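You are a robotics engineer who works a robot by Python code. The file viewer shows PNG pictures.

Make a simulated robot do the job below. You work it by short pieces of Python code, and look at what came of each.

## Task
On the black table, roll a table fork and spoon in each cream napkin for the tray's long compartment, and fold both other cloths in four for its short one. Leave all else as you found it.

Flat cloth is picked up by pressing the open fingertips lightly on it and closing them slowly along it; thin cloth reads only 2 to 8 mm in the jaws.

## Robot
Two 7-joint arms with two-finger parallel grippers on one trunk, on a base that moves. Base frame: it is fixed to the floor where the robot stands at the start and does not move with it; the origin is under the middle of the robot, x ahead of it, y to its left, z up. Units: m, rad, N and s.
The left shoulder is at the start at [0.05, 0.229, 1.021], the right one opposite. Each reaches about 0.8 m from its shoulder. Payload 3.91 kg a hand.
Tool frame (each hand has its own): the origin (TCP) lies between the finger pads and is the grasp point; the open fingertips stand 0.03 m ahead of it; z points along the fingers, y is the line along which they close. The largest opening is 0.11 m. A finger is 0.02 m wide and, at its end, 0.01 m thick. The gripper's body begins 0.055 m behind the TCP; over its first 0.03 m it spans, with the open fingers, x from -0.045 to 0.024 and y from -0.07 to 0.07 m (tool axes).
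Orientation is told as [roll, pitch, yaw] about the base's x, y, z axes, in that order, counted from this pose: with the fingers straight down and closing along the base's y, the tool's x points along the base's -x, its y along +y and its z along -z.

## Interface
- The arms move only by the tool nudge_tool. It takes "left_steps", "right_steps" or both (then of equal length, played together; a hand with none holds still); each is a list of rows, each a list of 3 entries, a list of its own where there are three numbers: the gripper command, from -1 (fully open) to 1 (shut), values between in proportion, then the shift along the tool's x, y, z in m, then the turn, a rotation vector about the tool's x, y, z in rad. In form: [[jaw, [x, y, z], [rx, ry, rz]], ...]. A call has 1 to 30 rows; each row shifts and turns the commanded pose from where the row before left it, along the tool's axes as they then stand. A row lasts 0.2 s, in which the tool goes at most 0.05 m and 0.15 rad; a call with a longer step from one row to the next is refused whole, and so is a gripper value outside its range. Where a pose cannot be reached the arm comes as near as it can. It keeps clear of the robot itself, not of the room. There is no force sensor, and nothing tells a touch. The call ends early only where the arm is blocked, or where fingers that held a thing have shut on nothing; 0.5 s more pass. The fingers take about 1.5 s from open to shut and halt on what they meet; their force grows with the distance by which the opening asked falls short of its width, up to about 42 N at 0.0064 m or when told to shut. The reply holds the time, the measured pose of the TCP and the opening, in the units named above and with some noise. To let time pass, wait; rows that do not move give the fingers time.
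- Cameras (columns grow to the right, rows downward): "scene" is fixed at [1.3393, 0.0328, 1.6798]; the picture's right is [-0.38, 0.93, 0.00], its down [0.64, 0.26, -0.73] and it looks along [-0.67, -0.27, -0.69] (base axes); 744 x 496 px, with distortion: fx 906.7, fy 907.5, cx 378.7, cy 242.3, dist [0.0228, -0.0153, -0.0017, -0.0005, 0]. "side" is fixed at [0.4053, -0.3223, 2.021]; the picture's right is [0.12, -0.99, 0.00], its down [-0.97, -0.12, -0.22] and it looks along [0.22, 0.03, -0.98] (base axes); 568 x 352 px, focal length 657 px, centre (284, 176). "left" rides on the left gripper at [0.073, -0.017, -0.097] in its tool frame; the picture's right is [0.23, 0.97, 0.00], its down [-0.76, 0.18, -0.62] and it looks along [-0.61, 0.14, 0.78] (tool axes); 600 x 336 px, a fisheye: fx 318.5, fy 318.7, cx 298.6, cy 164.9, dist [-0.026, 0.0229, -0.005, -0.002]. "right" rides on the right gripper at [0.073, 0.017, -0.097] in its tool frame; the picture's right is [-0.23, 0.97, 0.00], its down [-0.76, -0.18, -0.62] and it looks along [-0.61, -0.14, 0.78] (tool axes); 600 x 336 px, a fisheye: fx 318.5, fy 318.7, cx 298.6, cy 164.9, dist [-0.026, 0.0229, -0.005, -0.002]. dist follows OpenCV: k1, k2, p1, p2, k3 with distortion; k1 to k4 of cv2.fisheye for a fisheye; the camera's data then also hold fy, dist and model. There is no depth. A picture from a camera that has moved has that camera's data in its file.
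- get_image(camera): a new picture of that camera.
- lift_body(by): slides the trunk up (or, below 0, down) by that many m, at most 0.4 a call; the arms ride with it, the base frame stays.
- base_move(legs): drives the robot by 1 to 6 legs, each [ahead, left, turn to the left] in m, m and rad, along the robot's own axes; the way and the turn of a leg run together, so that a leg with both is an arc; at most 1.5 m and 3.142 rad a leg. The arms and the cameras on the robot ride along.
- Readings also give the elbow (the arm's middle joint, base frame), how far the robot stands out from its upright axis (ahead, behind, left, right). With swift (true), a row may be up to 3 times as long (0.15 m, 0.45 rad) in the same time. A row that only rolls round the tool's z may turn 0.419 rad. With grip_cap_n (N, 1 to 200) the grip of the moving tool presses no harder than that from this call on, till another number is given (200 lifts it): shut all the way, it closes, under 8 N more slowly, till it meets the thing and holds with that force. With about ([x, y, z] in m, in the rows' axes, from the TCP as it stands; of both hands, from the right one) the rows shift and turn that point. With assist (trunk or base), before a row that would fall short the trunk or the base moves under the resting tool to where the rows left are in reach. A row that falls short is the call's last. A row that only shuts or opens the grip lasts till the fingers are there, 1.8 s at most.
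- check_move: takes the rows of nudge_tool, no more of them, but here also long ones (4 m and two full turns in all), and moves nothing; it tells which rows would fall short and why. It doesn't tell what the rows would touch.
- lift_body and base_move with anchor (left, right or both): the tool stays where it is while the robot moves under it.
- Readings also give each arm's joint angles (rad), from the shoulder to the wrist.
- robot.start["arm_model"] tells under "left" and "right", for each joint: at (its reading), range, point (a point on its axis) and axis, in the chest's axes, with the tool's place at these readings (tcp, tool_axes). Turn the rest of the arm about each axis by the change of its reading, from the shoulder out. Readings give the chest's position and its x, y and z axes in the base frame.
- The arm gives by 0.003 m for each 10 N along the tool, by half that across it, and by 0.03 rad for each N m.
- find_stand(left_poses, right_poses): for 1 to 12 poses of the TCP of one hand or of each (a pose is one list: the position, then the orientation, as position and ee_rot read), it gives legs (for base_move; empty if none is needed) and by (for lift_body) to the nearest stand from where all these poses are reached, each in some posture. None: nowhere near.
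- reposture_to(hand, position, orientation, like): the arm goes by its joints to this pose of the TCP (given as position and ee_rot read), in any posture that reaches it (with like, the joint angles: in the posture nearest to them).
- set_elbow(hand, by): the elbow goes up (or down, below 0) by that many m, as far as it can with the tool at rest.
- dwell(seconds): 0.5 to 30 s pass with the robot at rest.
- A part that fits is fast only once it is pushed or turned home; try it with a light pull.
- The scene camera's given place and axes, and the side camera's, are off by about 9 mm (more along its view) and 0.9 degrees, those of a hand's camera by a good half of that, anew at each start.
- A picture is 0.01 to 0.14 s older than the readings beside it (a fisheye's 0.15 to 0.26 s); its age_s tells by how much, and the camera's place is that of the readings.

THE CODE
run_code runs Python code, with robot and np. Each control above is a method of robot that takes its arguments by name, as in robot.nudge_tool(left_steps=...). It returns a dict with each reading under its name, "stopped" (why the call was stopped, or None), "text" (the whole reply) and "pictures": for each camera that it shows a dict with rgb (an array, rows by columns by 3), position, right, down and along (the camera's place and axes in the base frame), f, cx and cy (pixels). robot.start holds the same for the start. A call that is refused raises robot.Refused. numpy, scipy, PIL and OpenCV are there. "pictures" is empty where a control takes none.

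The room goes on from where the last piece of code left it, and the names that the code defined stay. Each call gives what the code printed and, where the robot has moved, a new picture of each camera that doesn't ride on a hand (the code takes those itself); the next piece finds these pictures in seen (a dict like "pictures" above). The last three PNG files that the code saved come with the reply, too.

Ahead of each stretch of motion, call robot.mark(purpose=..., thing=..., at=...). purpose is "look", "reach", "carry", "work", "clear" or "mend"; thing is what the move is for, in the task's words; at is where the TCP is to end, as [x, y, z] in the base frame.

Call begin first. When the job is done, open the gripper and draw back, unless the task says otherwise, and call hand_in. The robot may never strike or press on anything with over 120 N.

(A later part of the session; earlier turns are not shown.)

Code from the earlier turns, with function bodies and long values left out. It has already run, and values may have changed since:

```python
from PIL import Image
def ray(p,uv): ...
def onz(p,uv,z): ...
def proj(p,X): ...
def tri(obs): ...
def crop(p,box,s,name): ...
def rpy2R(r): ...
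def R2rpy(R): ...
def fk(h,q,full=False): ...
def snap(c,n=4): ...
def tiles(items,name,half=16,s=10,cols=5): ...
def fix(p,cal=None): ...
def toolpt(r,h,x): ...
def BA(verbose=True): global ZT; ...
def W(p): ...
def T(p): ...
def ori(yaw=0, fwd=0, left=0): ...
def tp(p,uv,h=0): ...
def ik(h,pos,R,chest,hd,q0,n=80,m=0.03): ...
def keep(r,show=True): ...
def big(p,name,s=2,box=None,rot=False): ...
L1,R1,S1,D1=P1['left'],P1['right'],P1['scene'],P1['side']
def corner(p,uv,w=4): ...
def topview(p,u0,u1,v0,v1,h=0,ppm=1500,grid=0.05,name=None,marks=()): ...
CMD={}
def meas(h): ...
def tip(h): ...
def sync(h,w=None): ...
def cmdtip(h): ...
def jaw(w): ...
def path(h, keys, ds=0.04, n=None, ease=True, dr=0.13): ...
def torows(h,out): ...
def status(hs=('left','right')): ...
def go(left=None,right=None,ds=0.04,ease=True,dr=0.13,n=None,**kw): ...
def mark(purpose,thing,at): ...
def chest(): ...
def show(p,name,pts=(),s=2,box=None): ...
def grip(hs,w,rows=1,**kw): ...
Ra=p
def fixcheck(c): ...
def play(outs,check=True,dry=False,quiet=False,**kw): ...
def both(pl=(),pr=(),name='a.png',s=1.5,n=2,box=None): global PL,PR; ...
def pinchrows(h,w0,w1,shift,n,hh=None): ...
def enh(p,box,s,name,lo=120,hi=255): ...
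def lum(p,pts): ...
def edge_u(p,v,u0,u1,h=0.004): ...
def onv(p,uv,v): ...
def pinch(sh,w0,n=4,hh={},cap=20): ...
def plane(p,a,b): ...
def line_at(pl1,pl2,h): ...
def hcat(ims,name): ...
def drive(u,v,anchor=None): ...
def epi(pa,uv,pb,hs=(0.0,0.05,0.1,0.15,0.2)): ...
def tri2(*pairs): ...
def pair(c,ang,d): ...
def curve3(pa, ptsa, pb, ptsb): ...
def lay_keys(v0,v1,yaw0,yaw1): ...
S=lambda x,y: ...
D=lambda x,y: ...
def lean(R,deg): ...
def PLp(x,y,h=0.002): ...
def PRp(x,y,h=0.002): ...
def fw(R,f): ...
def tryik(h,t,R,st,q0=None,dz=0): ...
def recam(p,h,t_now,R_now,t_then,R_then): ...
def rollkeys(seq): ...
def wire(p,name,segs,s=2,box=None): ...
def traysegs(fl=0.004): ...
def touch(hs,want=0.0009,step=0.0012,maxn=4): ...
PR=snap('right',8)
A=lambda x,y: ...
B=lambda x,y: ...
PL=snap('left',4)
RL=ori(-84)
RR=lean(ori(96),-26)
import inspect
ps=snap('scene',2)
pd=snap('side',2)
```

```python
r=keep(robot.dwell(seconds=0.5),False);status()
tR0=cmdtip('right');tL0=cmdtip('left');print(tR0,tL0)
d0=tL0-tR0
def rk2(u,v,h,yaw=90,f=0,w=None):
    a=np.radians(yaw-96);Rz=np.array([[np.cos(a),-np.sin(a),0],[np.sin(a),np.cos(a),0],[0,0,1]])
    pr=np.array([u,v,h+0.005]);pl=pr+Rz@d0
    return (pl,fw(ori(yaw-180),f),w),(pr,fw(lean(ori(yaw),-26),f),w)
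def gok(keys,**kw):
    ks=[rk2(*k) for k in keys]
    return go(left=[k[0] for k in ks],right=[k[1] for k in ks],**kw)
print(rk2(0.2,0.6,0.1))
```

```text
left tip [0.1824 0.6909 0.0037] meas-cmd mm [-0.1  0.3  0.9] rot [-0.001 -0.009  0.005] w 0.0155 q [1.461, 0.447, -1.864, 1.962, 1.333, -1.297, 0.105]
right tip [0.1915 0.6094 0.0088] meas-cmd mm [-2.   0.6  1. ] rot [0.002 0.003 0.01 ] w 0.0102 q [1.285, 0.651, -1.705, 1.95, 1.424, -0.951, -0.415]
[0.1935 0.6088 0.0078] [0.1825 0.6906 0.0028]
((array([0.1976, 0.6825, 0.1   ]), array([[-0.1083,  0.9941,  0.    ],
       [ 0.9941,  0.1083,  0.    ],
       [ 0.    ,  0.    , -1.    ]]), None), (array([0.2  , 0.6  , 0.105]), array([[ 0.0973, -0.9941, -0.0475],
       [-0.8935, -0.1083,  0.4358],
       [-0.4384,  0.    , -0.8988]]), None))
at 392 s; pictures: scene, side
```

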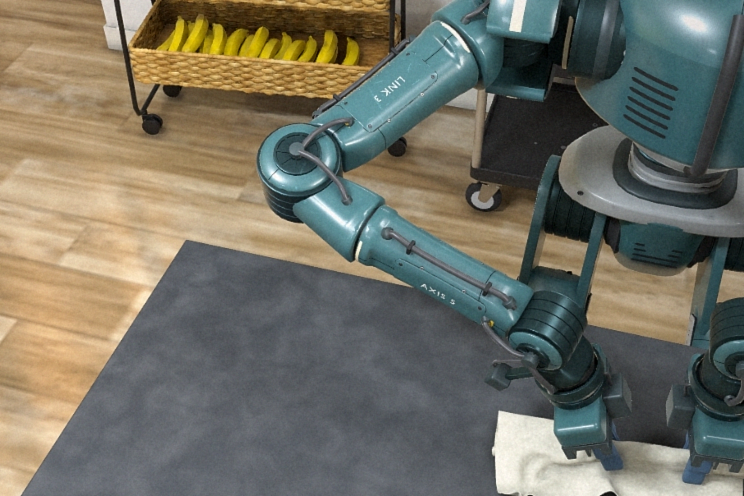

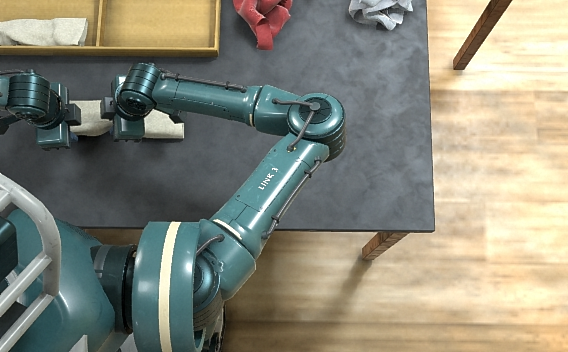

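```python
mark('carry','second napkin roll',(0.452,0.80,0.026))
gok([(0.197,0.615,0.03,95,0),(0.225,0.68,0.085,92,4),(0.255,0.76,0.09,90,8)],ds=0.03)
both(name='a.png',n=2)
```

```text
t 394.5 rows 8
left tip [0.2526 0.8428 0.0918] meas-cmd mm [0.  0.3 1.8] rot [ 0.003 -0.005  0.   ] w 0.0155 q [1.66, 0.934, -1.801, 2.056, 1.407, -1.346, -0.422]
right tip [0.2526 0.7601 0.0946] meas-cmd mm [-2.4  0.1 -0.4] rot [-0.001  0.002  0.008] w 0.0102 q [1.449, 0.182, -1.609, 1.656, 1.356, -1.056, -0.11]
at 395 s; pictures: scene, side, a.png
```

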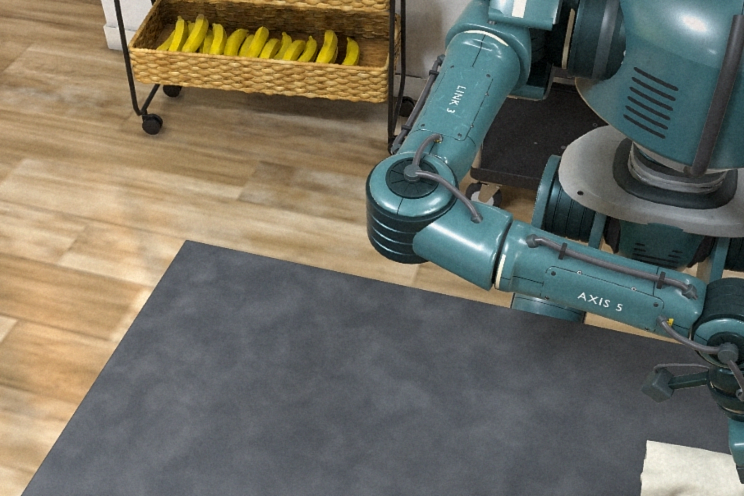

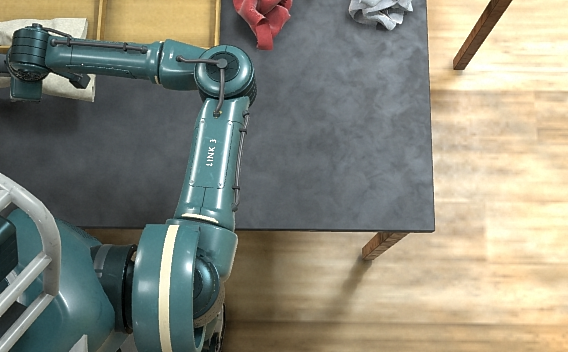

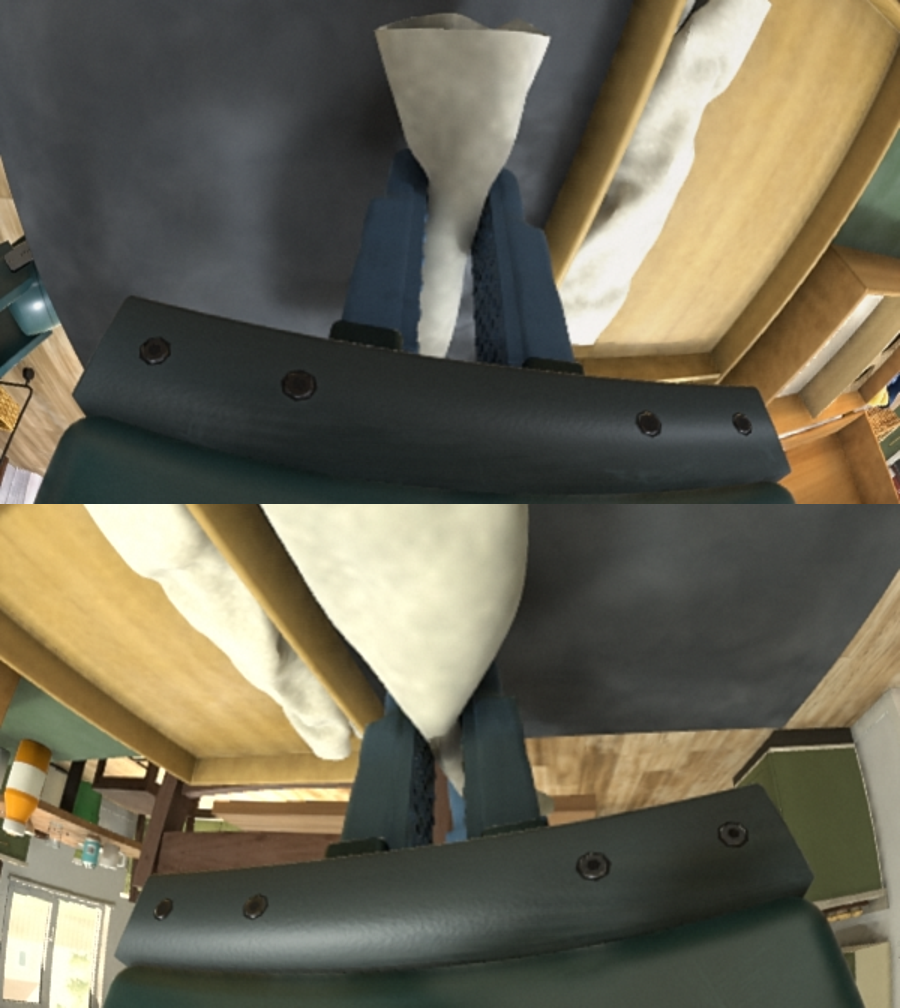

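```python
K=[(0.30,0.80,0.066,90,14),(0.36,0.812,0.059,90,20),(0.42,0.812,0.054,90,25),(0.462,0.812,0.042,90,28),(0.462,0.812,0.028,90,28)]
c=gok(K,ds=0.03,dry=True)
if fixcheck(c):
    gok(K,ds=0.03)
    both(name='a.png',n=2)
```

```text
10 every row is in reach
t 398.0 rows 10
left tip [0.4585 0.894  0.0284] meas-cmd mm [-1.1 -0.5  0.4] rot [-0.002 -0.005 -0.006] w 0.0092 q [1.482, 0.726, -1.831, 1.375, 1.182, -0.88, -0.721]
right tip [0.4615 0.8123 0.0328] meas-cmd mm [-0.5  0.3 -0.2] rot [ 0.001  0.    -0.001] w 0.0073 q [1.297, -0.305, -1.559, 0.487, 1.358, -0.731, -0.874]
at 400 s; pictures: scene, side, a.png
```

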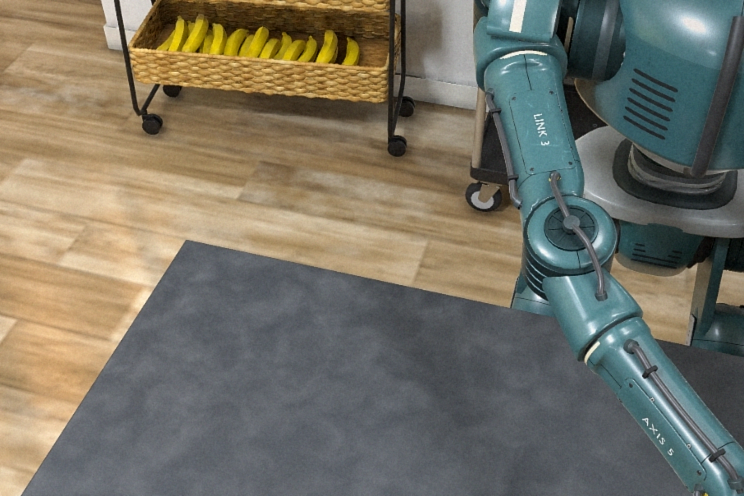

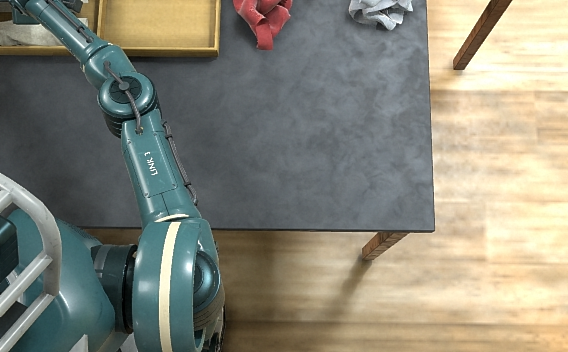

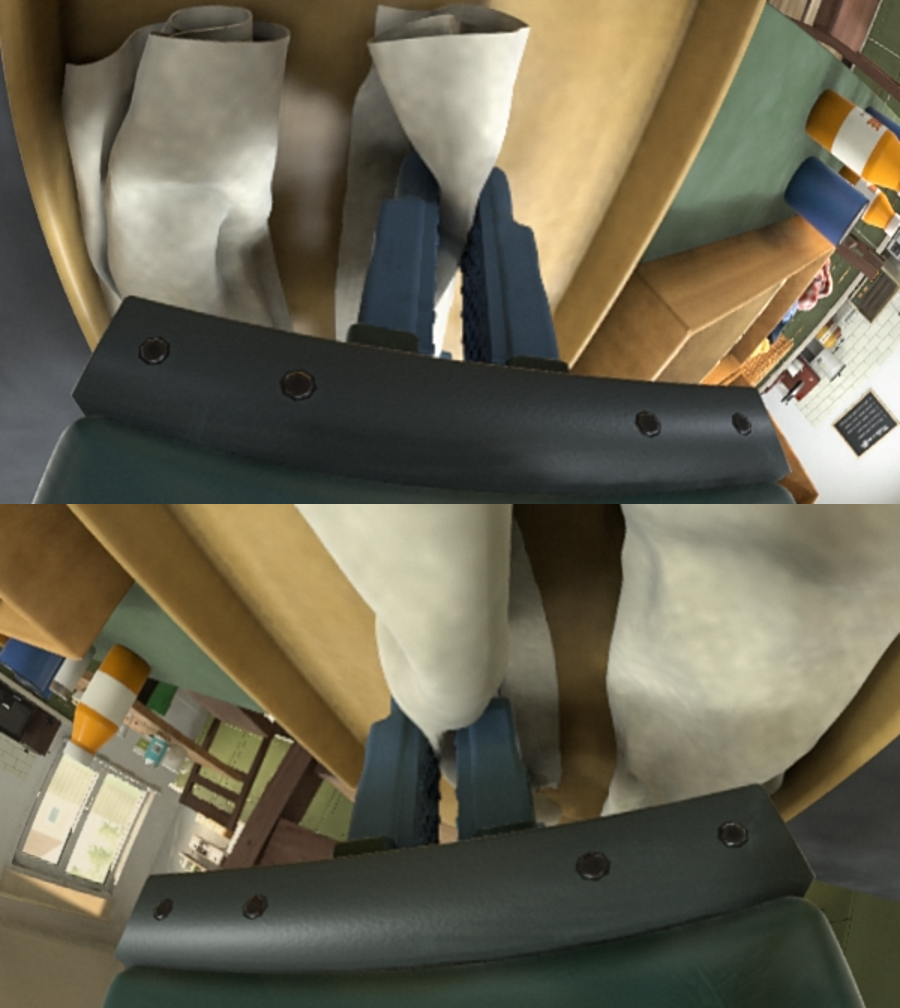

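```python
for x,y in [(378,8),(350,120),(337,280),(290,30),(272,200),(290,325),(528,25),(370,42)]:
    print('L',x,y,PLp(x,y,0.008),PLp(x,y,0.02),PLp(x,y,0.035))
for x,y in [(513,510),(548,630),(560,780),(622,520),(608,680),(607,810)]:
    print('R',x,y,PRp(x,y,0.008),PRp(x,y,0.02))
topview(PL,0.33,0.60,0.78,1.0,h=0.008,ppm=3000,grid=0.02,name='a.png')
topview(PR,0.33,0.60,0.66,0.95,h=0.008,ppm=3000,grid=0.02,name='b.png')
```

```text
L 378 8 [0.4347 0.9434 0.008 ] [0.4297 0.946  0.02  ] [0.4234 0.9491 0.035 ]
L 350 120 [0.4319 0.9083 0.008 ] [0.4271 0.9142 0.02  ] [0.4212 0.9217 0.035 ]
L 337 280 [0.4341 0.8411 0.008 ] [0.4291 0.8536 0.02  ] [0.4229 0.8692 0.035 ]
L 290 30 [0.4108 0.9364 0.008 ] [0.4081 0.9396 0.02  ] [0.4047 0.9436 0.035 ]
L 272 200 [0.4086 0.8819 0.008 ] [0.4061 0.8904 0.02  ] [0.403  0.9011 0.035 ]
L 290 325 [0.415  0.8201 0.008 ] [0.4119 0.8346 0.02  ] [0.408  0.8528 0.035 ]
L 528 25 [0.4879 0.9439 0.008 ] [0.4777 0.9464 0.02  ] [0.465  0.9495 0.035 ]
L 370 42 [0.4342 0.9332 0.008 ] [0.4292 0.9367 0.02  ] [0.423  0.9411 0.035 ]
R 513 510 [0.4423 0.762  0.008 ] [0.4375 0.7524 0.02  ]
R 548 630 [0.4358 0.8085 0.008 ] [0.4318 0.7927 0.02  ]
R 560 780 [0.4319 0.9379 0.008 ] [0.4285 0.9048 0.02  ]
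R 622 520 [0.4156 0.7599 0.008 ] [0.4144 0.7505 0.02  ]
R 608 680 [0.4148 0.8286 0.008 ] [0.4137 0.8101 0.02  ]
R 607 810 [0.4016 0.9652 0.008 ] [0.4022 0.9285 0.02  ]
at 400 s; pictures: a.png, b.png
```

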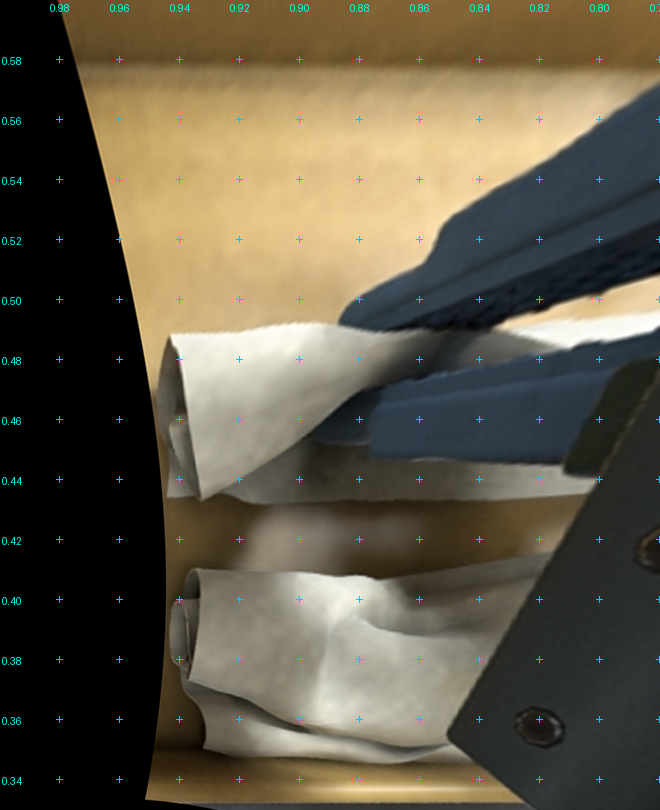

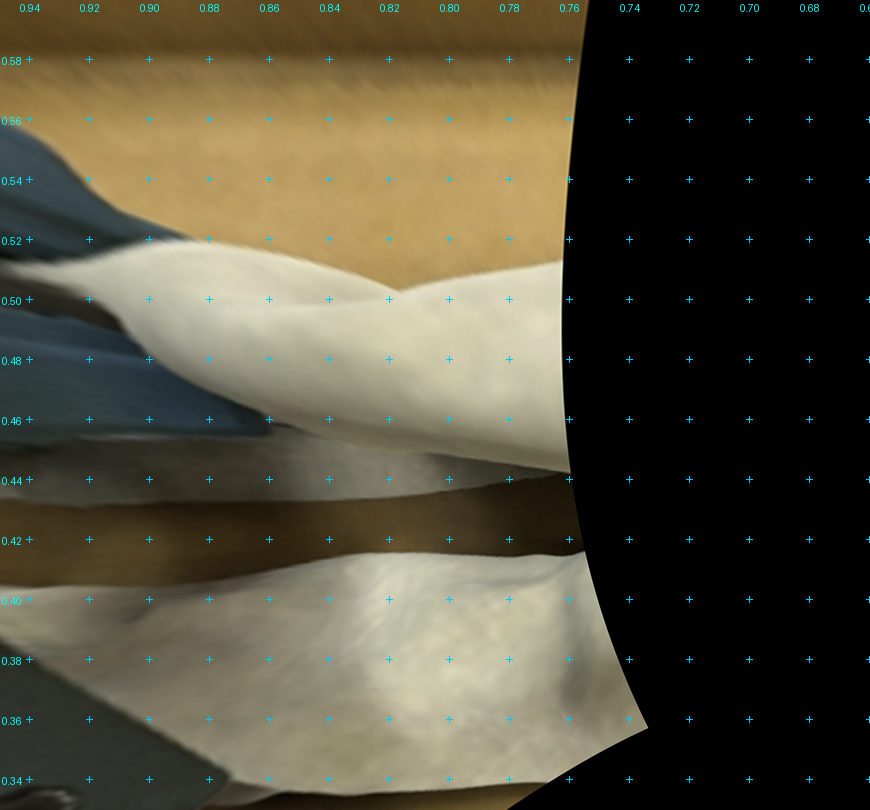

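```python
K=[(0.457,0.812,0.019,90,28)]
gok(K,ds=0.012,quiet=True)
CMD['left'][2]=0.009;CMD['right'][2]=0.007
mark('clear','second napkin roll',(0.40,0.812,0.10))
K=[(0.452,0.812,0.0195,90,28,0.02),(0.447,0.812,0.023,90,28,0.034),(0.445,0.812,0.027,90,28,0.042)]
gok(K,n=4,quiet=True)
K=[(0.437,0.812,0.05,90,26,0.045),(0.41,0.80,0.105,90,20,0.045)]
gok(K,ds=0.03)
both(name='a.png',n=2)
```

```text
t 403.6 rows 4
left tip [0.4066 0.8823 0.1066] meas-cmd mm [-1.  -0.2  1.6] rot [-0.    -0.006 -0.003] w 0.0452 q [1.632, 0.81, -1.761, 1.576, 1.349, -1.176, -0.738]
right tip [0.4087 0.7997 0.1107] meas-cmd mm [-1.3 -0.3  0.7] rot [ 0.004 -0.003 -0.004] w 0.0449 q [1.468, -0.087, -1.574, 0.979, 1.407, -0.953, -0.557]
at 404 s; pictures: scene, side, a.png
```

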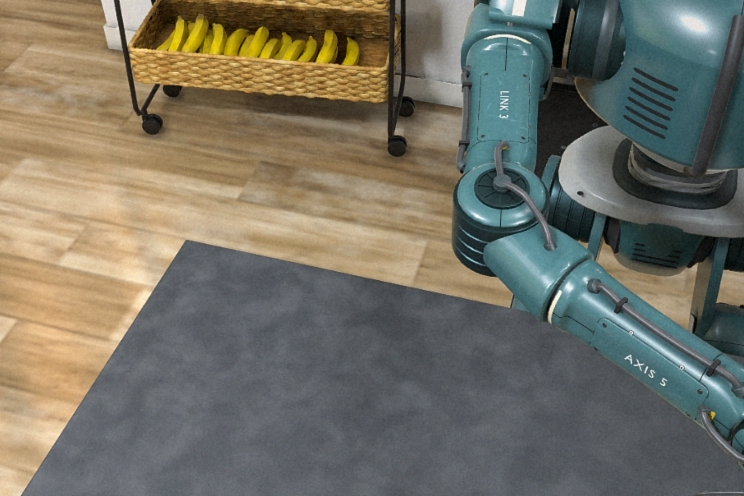

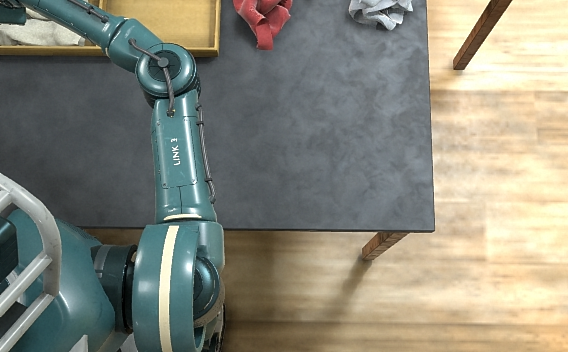

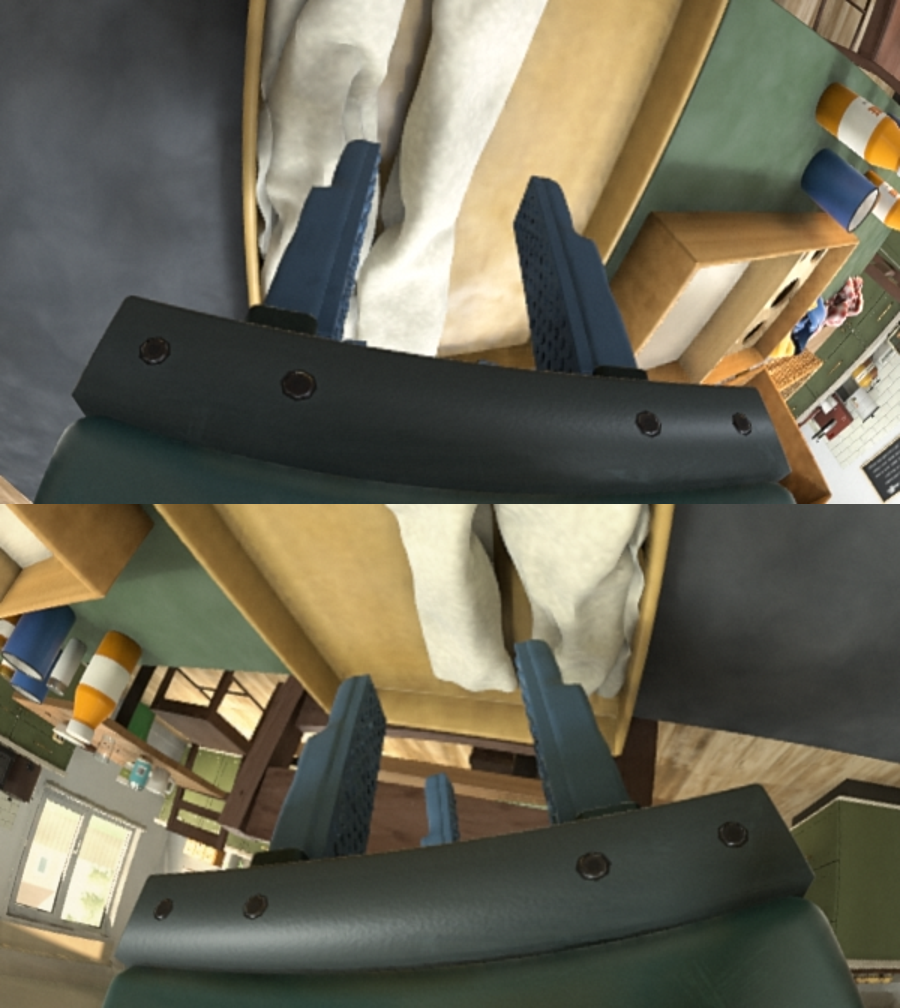

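```python
a=topview(PL,0.32,0.60,0.62,1.02,h=0.015,ppm=2200,grid=0.02)
b=topview(PR,0.32,0.60,0.62,1.02,h=0.015,ppm=2200,grid=0.02)
c=Image.new('RGB',(a.width,a.height*2));c.paste(a,(0,0));c.paste(b,(0,a.height));c.save('a.png')
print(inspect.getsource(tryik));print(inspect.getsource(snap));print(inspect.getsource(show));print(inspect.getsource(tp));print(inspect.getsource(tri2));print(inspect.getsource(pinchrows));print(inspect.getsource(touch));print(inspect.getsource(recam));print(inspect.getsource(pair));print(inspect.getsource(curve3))
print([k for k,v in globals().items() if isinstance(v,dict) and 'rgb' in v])
```

```text
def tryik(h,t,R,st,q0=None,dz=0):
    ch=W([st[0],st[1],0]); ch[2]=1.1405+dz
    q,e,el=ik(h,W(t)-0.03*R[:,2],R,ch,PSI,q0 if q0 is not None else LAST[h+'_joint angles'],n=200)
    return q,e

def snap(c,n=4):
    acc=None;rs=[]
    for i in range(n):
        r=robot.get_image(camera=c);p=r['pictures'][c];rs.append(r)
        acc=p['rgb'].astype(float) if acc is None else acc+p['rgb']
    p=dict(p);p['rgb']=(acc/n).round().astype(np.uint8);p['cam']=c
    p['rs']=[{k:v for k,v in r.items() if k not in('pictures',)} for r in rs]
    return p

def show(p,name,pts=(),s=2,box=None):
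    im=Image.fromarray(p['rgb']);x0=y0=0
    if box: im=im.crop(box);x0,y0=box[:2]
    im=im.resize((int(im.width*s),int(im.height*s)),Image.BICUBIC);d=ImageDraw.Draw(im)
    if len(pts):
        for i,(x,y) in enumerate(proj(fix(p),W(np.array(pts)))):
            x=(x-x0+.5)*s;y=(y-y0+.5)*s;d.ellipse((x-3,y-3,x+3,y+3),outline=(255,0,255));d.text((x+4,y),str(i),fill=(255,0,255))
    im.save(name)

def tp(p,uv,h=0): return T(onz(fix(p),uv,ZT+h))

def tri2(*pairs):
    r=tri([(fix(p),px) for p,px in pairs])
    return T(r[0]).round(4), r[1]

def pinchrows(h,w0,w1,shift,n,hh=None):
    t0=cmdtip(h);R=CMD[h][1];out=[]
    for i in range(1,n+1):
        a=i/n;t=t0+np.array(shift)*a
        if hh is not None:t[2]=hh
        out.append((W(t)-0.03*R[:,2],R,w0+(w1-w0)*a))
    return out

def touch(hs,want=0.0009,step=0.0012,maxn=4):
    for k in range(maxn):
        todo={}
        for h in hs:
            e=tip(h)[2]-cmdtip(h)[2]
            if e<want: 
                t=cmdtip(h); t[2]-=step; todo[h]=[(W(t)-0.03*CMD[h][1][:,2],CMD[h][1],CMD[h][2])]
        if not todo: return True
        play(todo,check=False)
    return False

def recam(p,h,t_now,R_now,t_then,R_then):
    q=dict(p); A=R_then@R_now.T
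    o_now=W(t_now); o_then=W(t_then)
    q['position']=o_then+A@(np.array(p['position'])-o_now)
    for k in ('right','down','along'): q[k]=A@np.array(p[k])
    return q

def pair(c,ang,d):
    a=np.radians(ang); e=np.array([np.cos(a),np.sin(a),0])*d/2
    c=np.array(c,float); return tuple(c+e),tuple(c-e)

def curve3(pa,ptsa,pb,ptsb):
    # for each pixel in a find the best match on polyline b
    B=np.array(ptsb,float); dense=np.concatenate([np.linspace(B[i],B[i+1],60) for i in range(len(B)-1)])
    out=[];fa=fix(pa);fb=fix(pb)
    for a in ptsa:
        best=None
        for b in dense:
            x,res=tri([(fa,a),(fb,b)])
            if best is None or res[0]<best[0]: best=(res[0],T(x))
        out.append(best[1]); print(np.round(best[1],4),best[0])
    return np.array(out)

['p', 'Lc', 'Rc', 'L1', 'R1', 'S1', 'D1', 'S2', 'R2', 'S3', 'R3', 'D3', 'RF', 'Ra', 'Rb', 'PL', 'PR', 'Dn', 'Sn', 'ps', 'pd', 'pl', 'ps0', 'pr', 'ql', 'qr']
at 404 s; pictures: a.png
```

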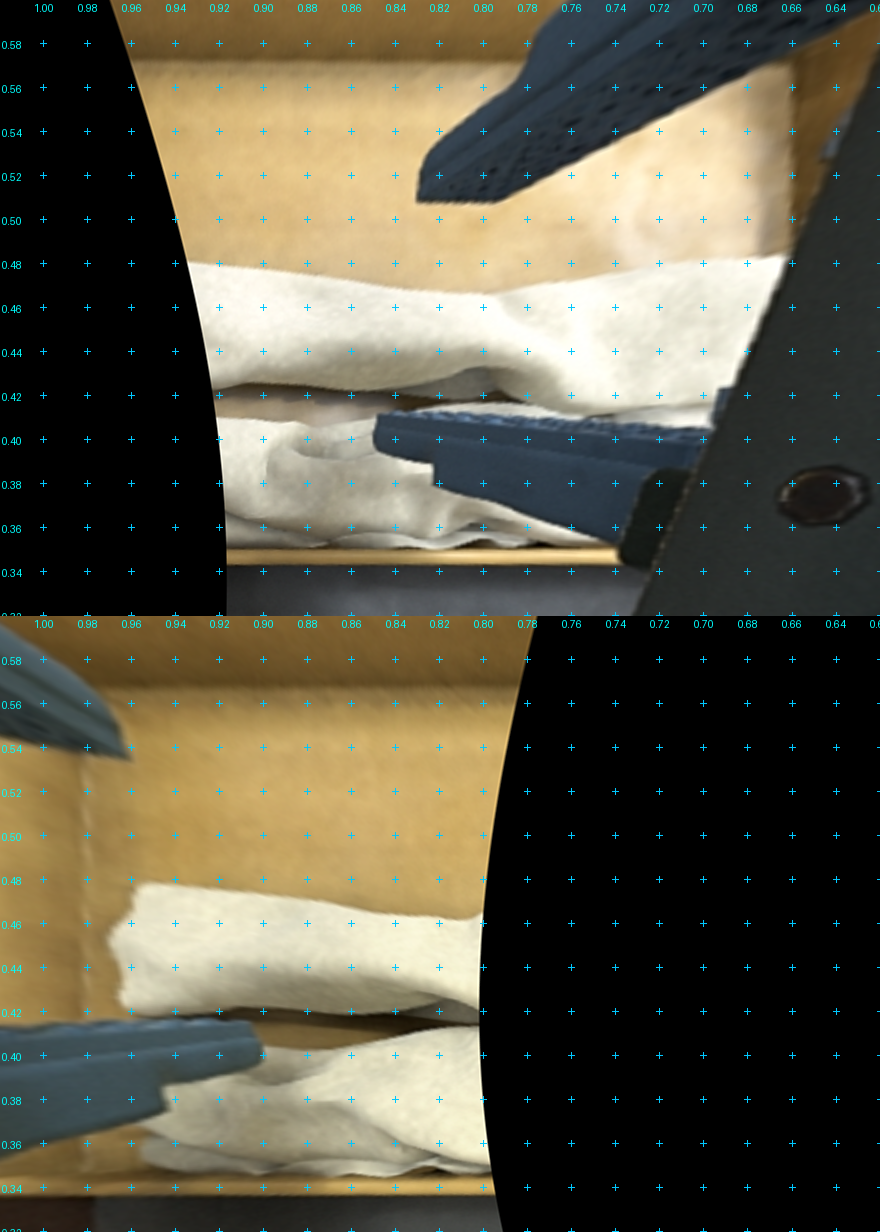

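```python
pics={k:v for k,v in globals().items() if isinstance(v,dict) and 'rgb' in v}
for k,p_ in pics.items():
    try:
        X=W(np.array([[0.47,0.30,0.02],[0.49,0.10,0.02]]))
        px=proj(fix(p_),X); pos=np.array(p_['position'])
        print(k,p_.get('cam'),T(pos).round(3),px.round(0).tolist(),np.linalg.norm(X-pos,axis=1).round(2))
    except Exception as e: print(k,'err',e)
pd=snap('side',6);show(pd,'a.png',s=5,box=(210,0,440,70))
```

```text
p left [0.245 0.598 0.156] [[-46.0, 261.0], [-106.0, 224.0]] [0.4  0.57]
Lc left [-0.156  0.534  0.302] [[157.0, 301.0], [85.0, 288.0]] [0.73 0.83]
Rc right [-0.287  0.178  0.329] [[449.0, 303.0], [372.0, 325.0]] [0.83 0.84]
L1 left [0.182 0.56  0.422] [[108.0, 122.0], [28.0, 117.0]] [0.56 0.68]
R1 right [0.089 0.193 0.449] [[405.0, 168.0], [300.0, 196.0]] [0.58 0.59]
S1 scene [0.801 0.521 0.885] [[260.0, 613.0], [62.0, 577.0]] [0.95 1.01]
D1 side [-0.166  0.269  1.226] [[277.0, -8.0], [377.0, -16.0]] [1.36 1.38]
S2 scene [0.801 0.521 0.885] [[260.0, 613.0], [62.0, 577.0]] [0.95 1.01]
R2 right [0.08  0.333 0.167] [[344.0, 332.0], [208.0, 343.0]] [0.42 0.49]
S3 scene [0.801 0.521 0.885] [[260.0, 613.0], [62.0, 577.0]] [0.95 1.01]
R3 right [0.08  0.333 0.167] [[344.0, 332.0], [208.0, 343.0]] [0.42 0.49]
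D3 side [-0.166  0.269  1.226] [[277.0, -8.0], [377.0, -16.0]] [1.36 1.38]
RF right [0.092 0.422 0.133] [[-121.0, 64.0], [-114.0, -53.0]] [0.41 0.52]
Ra right [0.26  0.228 0.171] [[459.0, 219.0], [241.0, 277.0]] [0.27 0.3 ]
Rb right [0.263 0.229 0.135] [[474.0, 253.0], [235.0, 310.0]] [0.25 0.28]
PL left [0.347 0.956 0.22 ] [[249.0, 341.0], [249.0, 362.0]] [0.7  0.89]
PR right [0.364 0.679 0.182] [[357.0, 295.0], [614.0, 788.0]] [0.43 0.61]
Dn side [-0.166  0.269  1.226] [[277.0, -8.0], [377.0, -16.0]] [1.36 1.38]
Sn scene [0.801 0.521 0.885] [[260.0, 613.0], [62.0, 577.0]] [0.95 1.01]
ps scene [0.801 0.521 0.885] [[260.0, 613.0], [62.0, 577.0]] [0.95 1.01]
pd side [-0.166  0.269  1.226] [[277.0, -8.0], [377.0, -16.0]] [1.36 1.38]
pl left [0.245 0.598 0.156] [[-46.0, 261.0], [-106.0, 224.0]] [0.4  0.57]
ps0 scene [0.801 0.521 0.885] [[260.0, 613.0], [62.0, 577.0]] [0.95 1.01]
pr right [0.249 0.438 0.158] [[209.0, 354.0], [77.0, 344.0]] [0.3  0.44]
ql left [-0.045  0.584  0.131] [[59.0, 333.0], [-14.0, 300.0]] [0.6  0.73]
qr right [0.031 0.491 0.134] [[631.0, 246.0], [556.0, 321.0]] [0.49 0.61]
at 404 s; pictures: a.png
```

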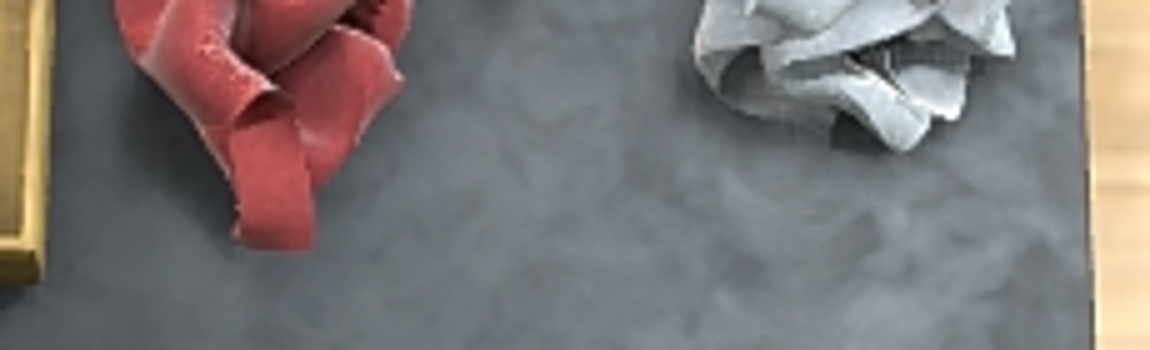

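```python
show(Ra,'a.png',s=2.4);show(R1,'b.png',s=5,box=(250,110,470,240))
topview(Ra,0.32,0.63,-0.02,0.43,h=0.015,ppm=2600,grid=0.05,name='c.png')
```

```text
at 404 s; pictures: a.png, b.png, c.png
```

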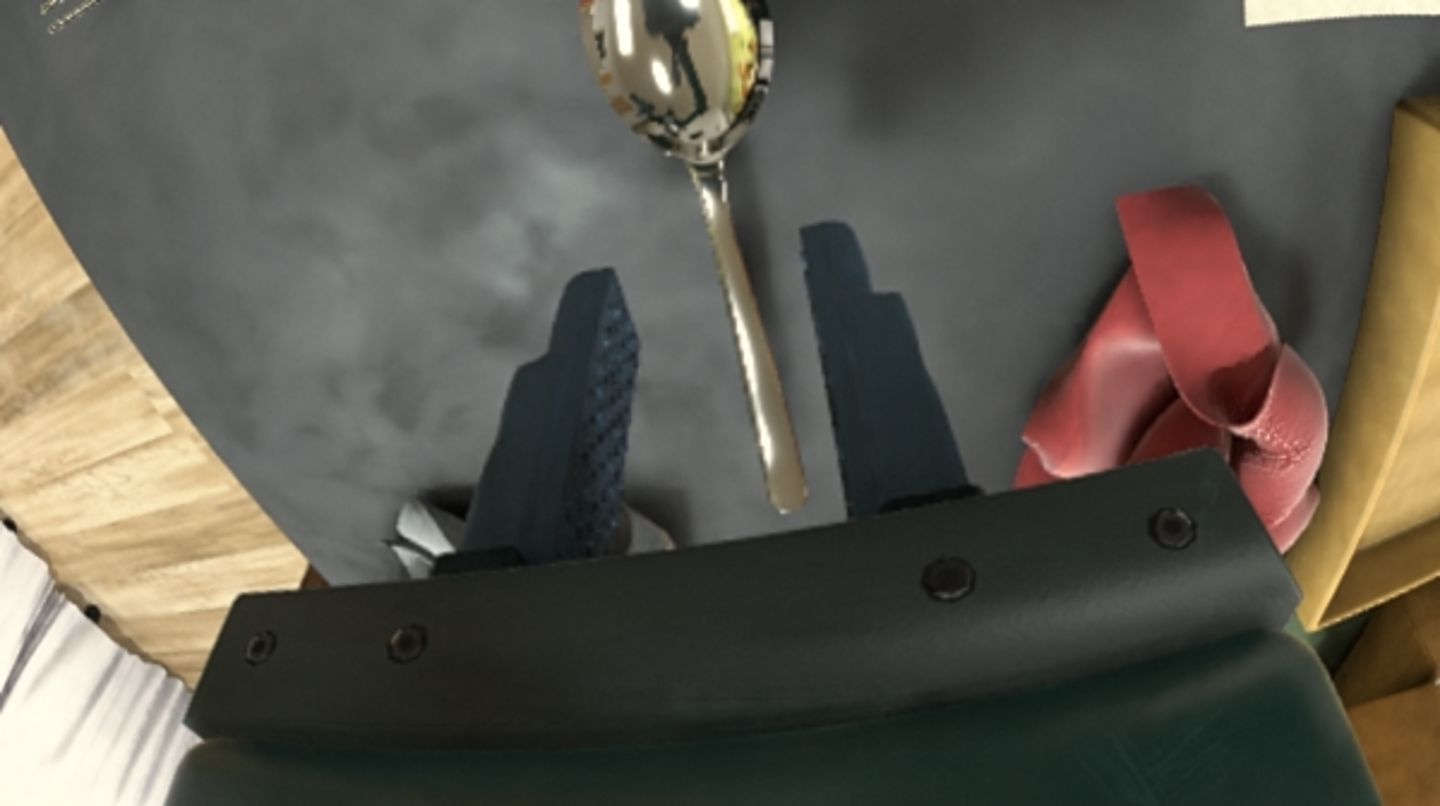

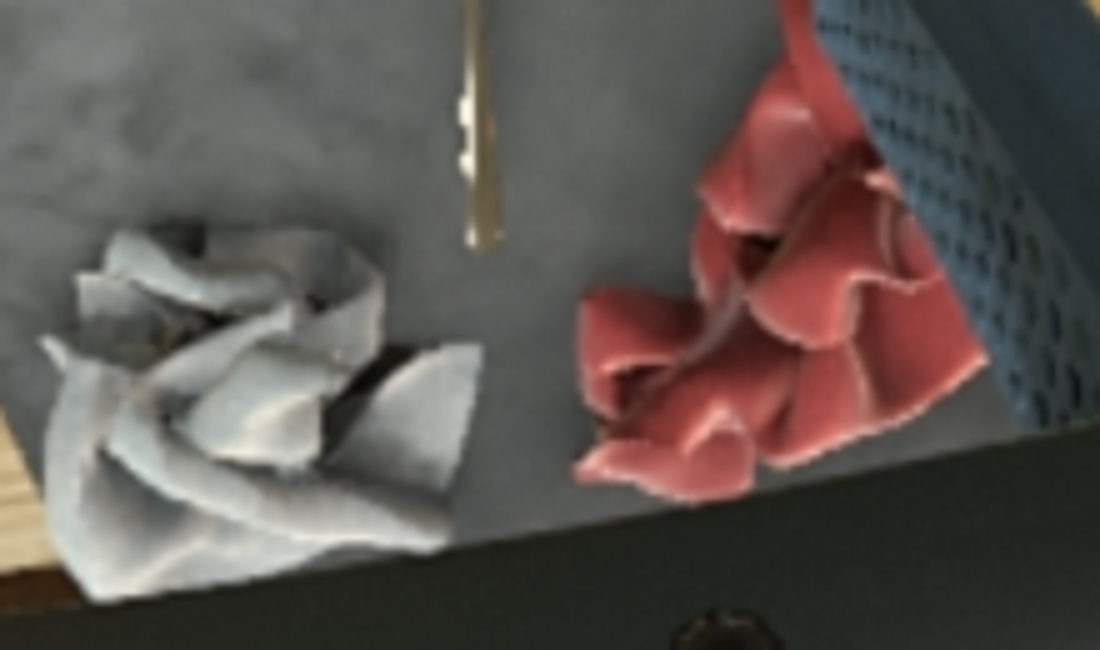

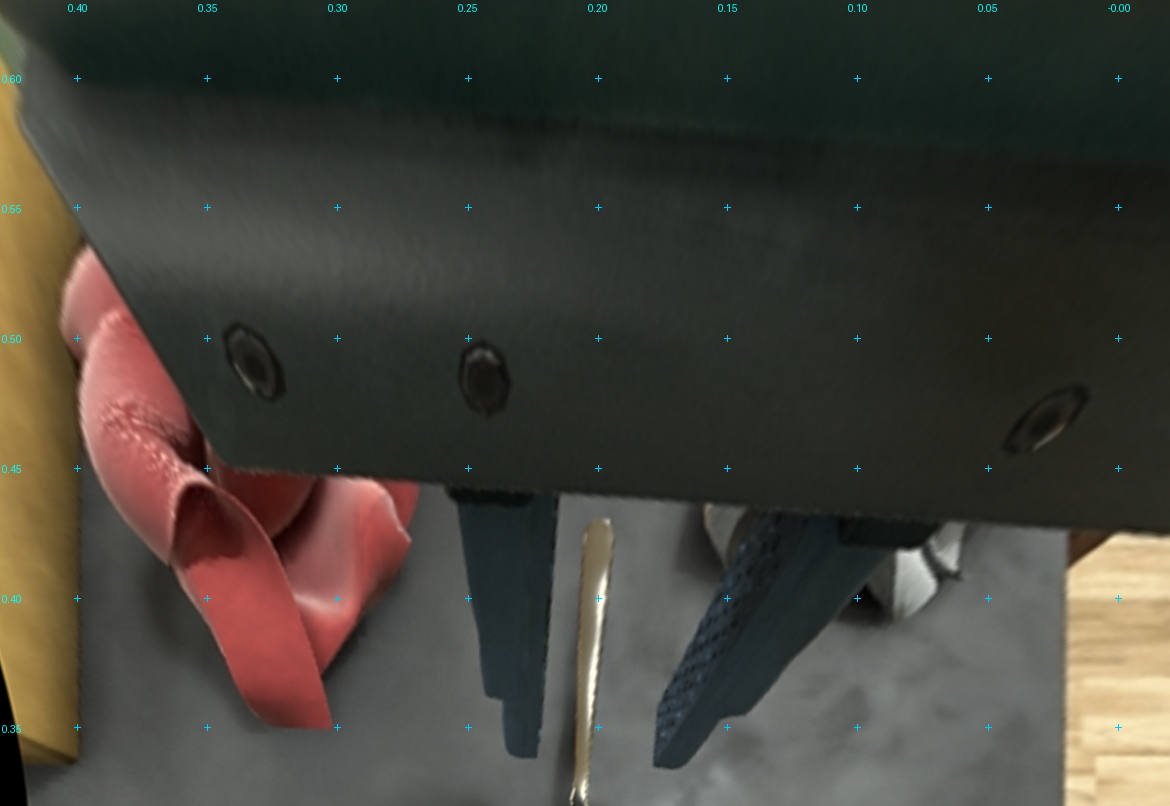

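```python
mark('reach','red cloth',(0.36,0.30,0.02))
drive(-0.178,0.365)
KL=[((0.38,0.55,0.15),ori(-45,20),0.045),((0.36,0.44,0.16),ori(0,20),0.04)]
KR=[((0.38,0.40,0.16),ori(45,20),0.045),((0.36,0.25,0.16),ori(0,20),0.04)]
c=go(left=KL,right=KR,dry=True,ds=0.045,dr=0.145)
```

```text
stopped None chest [-0.178   0.3617  0.3457] -0.002304077025023457
left tip [0.4055 0.6105 0.1061] meas-cmd mm [0. 0. 0.] rot [0. 0. 0.] w 0.0452 q [1.63, 0.808, -1.761, 1.576, 1.349, -1.176, -0.737]
right tip [0.408  0.528  0.1107] meas-cmd mm [0. 0. 0.] rot [0. 0. 0.] w 0.0449 q [1.466, -0.087, -1.574, 0.977, 1.407, -0.951, -0.56]
13 every row is in reach
at 406 s; pictures: scene, side
```

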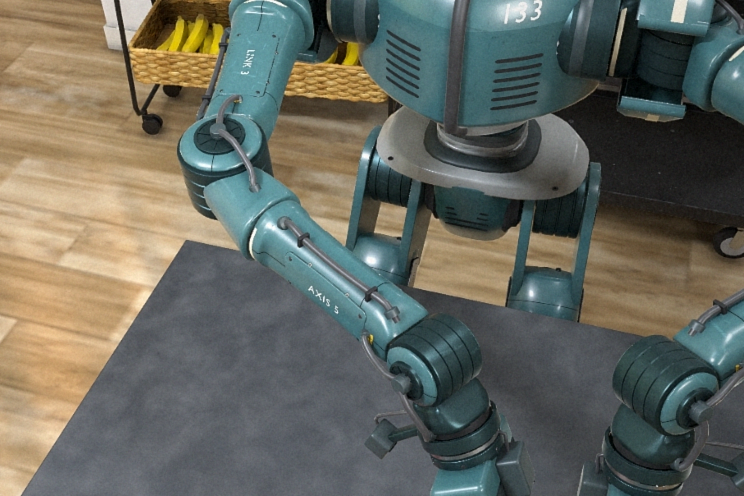

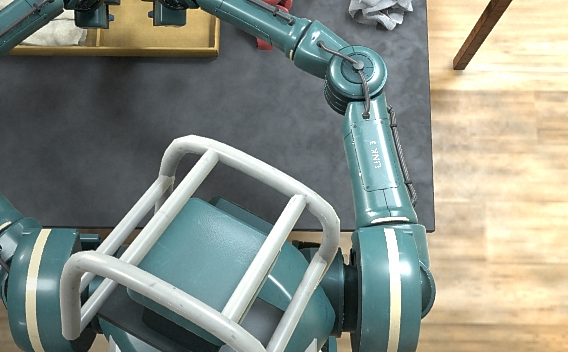

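```python
KL=[((0.39,0.57,0.14),ori(-50,20),0.055),((0.38,0.44,0.17),ori(0,22),0.07)]
KR=[((0.39,0.37,0.15),ori(45,20),0.055),((0.38,0.25,0.17),ori(0,22),0.07)]
go(left=KL,right=KR,ds=0.045,dr=0.145)
both(name='a.png',n=3)
A_L,A_R=PL,PR
```

```text
t 409.5 rows 13
left tip [0.3796 0.4409 0.1698] meas-cmd mm [-0.4  0.9 -0.2] rot [ 0.004 -0.     0.001] w 0.0693 q [1.658, 0.449, -1.597, 1.607, 1.295, -1.433, 1.183]
right tip [0.3798 0.2511 0.1703] meas-cmd mm [-0.2  1.1  0.3] rot [-0.002 -0.003  0.001] w 0.0686 q [1.639, 0.539, -1.569, 1.655, 1.281, -1.433, 1.131]
at 409 s; pictures: scene, side, a.png
```

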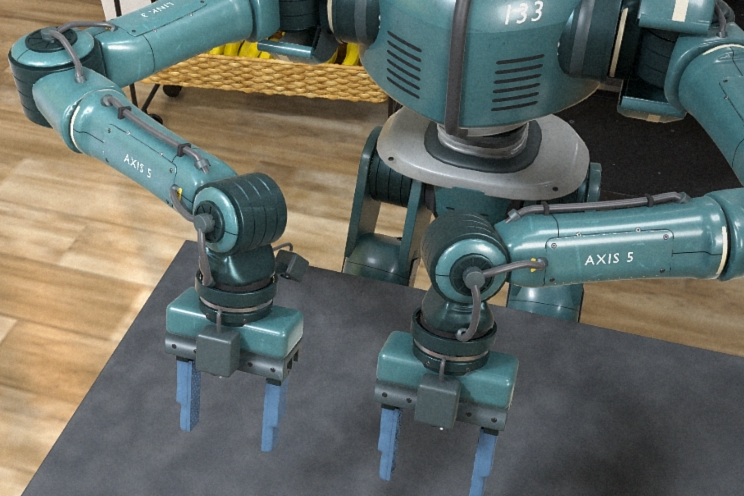

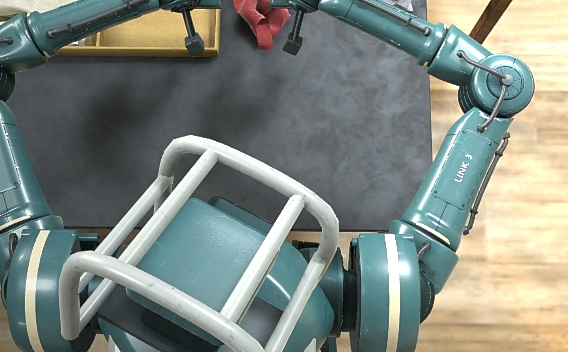

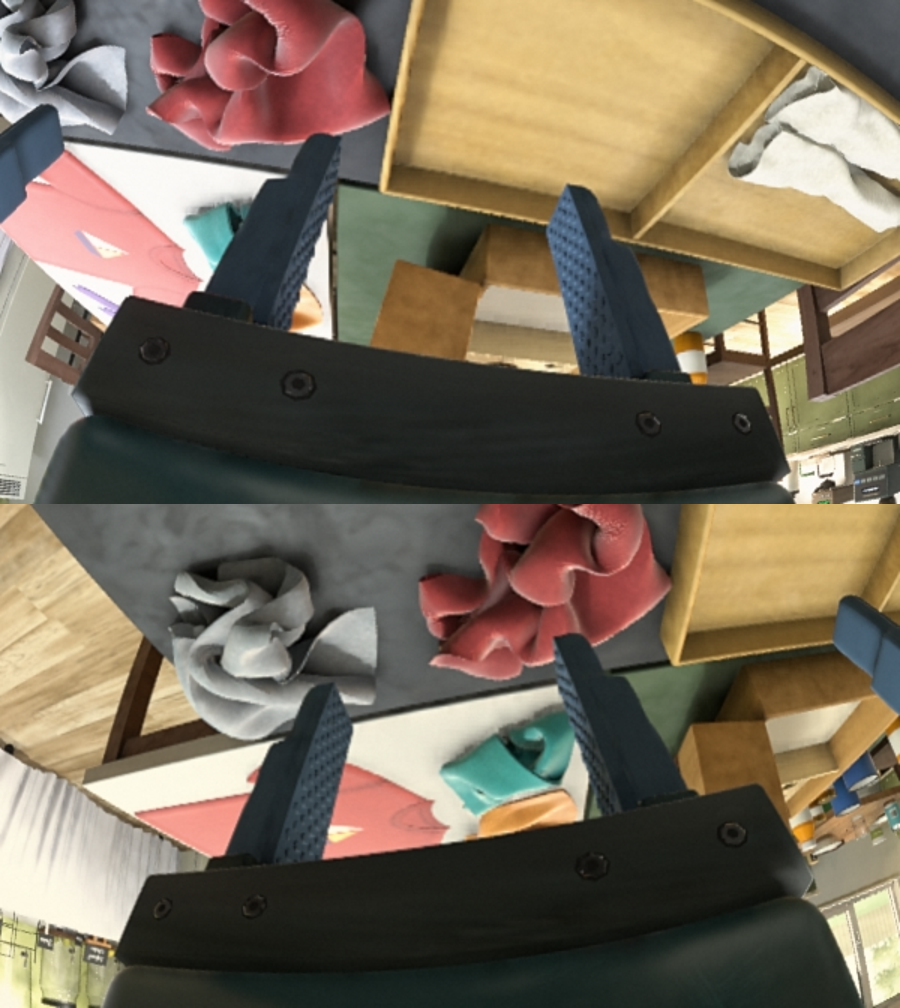

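```python
A_L=snap('left',8);A_R=snap('right',8)
show(A_L,'a.png',s=6,box=(85,0,275,115));show(A_R,'b.png',s=6,box=(265,0,460,130));show(A_R,'c.png',s=6,box=(100,25,270,170))
```

```text
at 409 s; pictures: a.png, b.png, c.png
```

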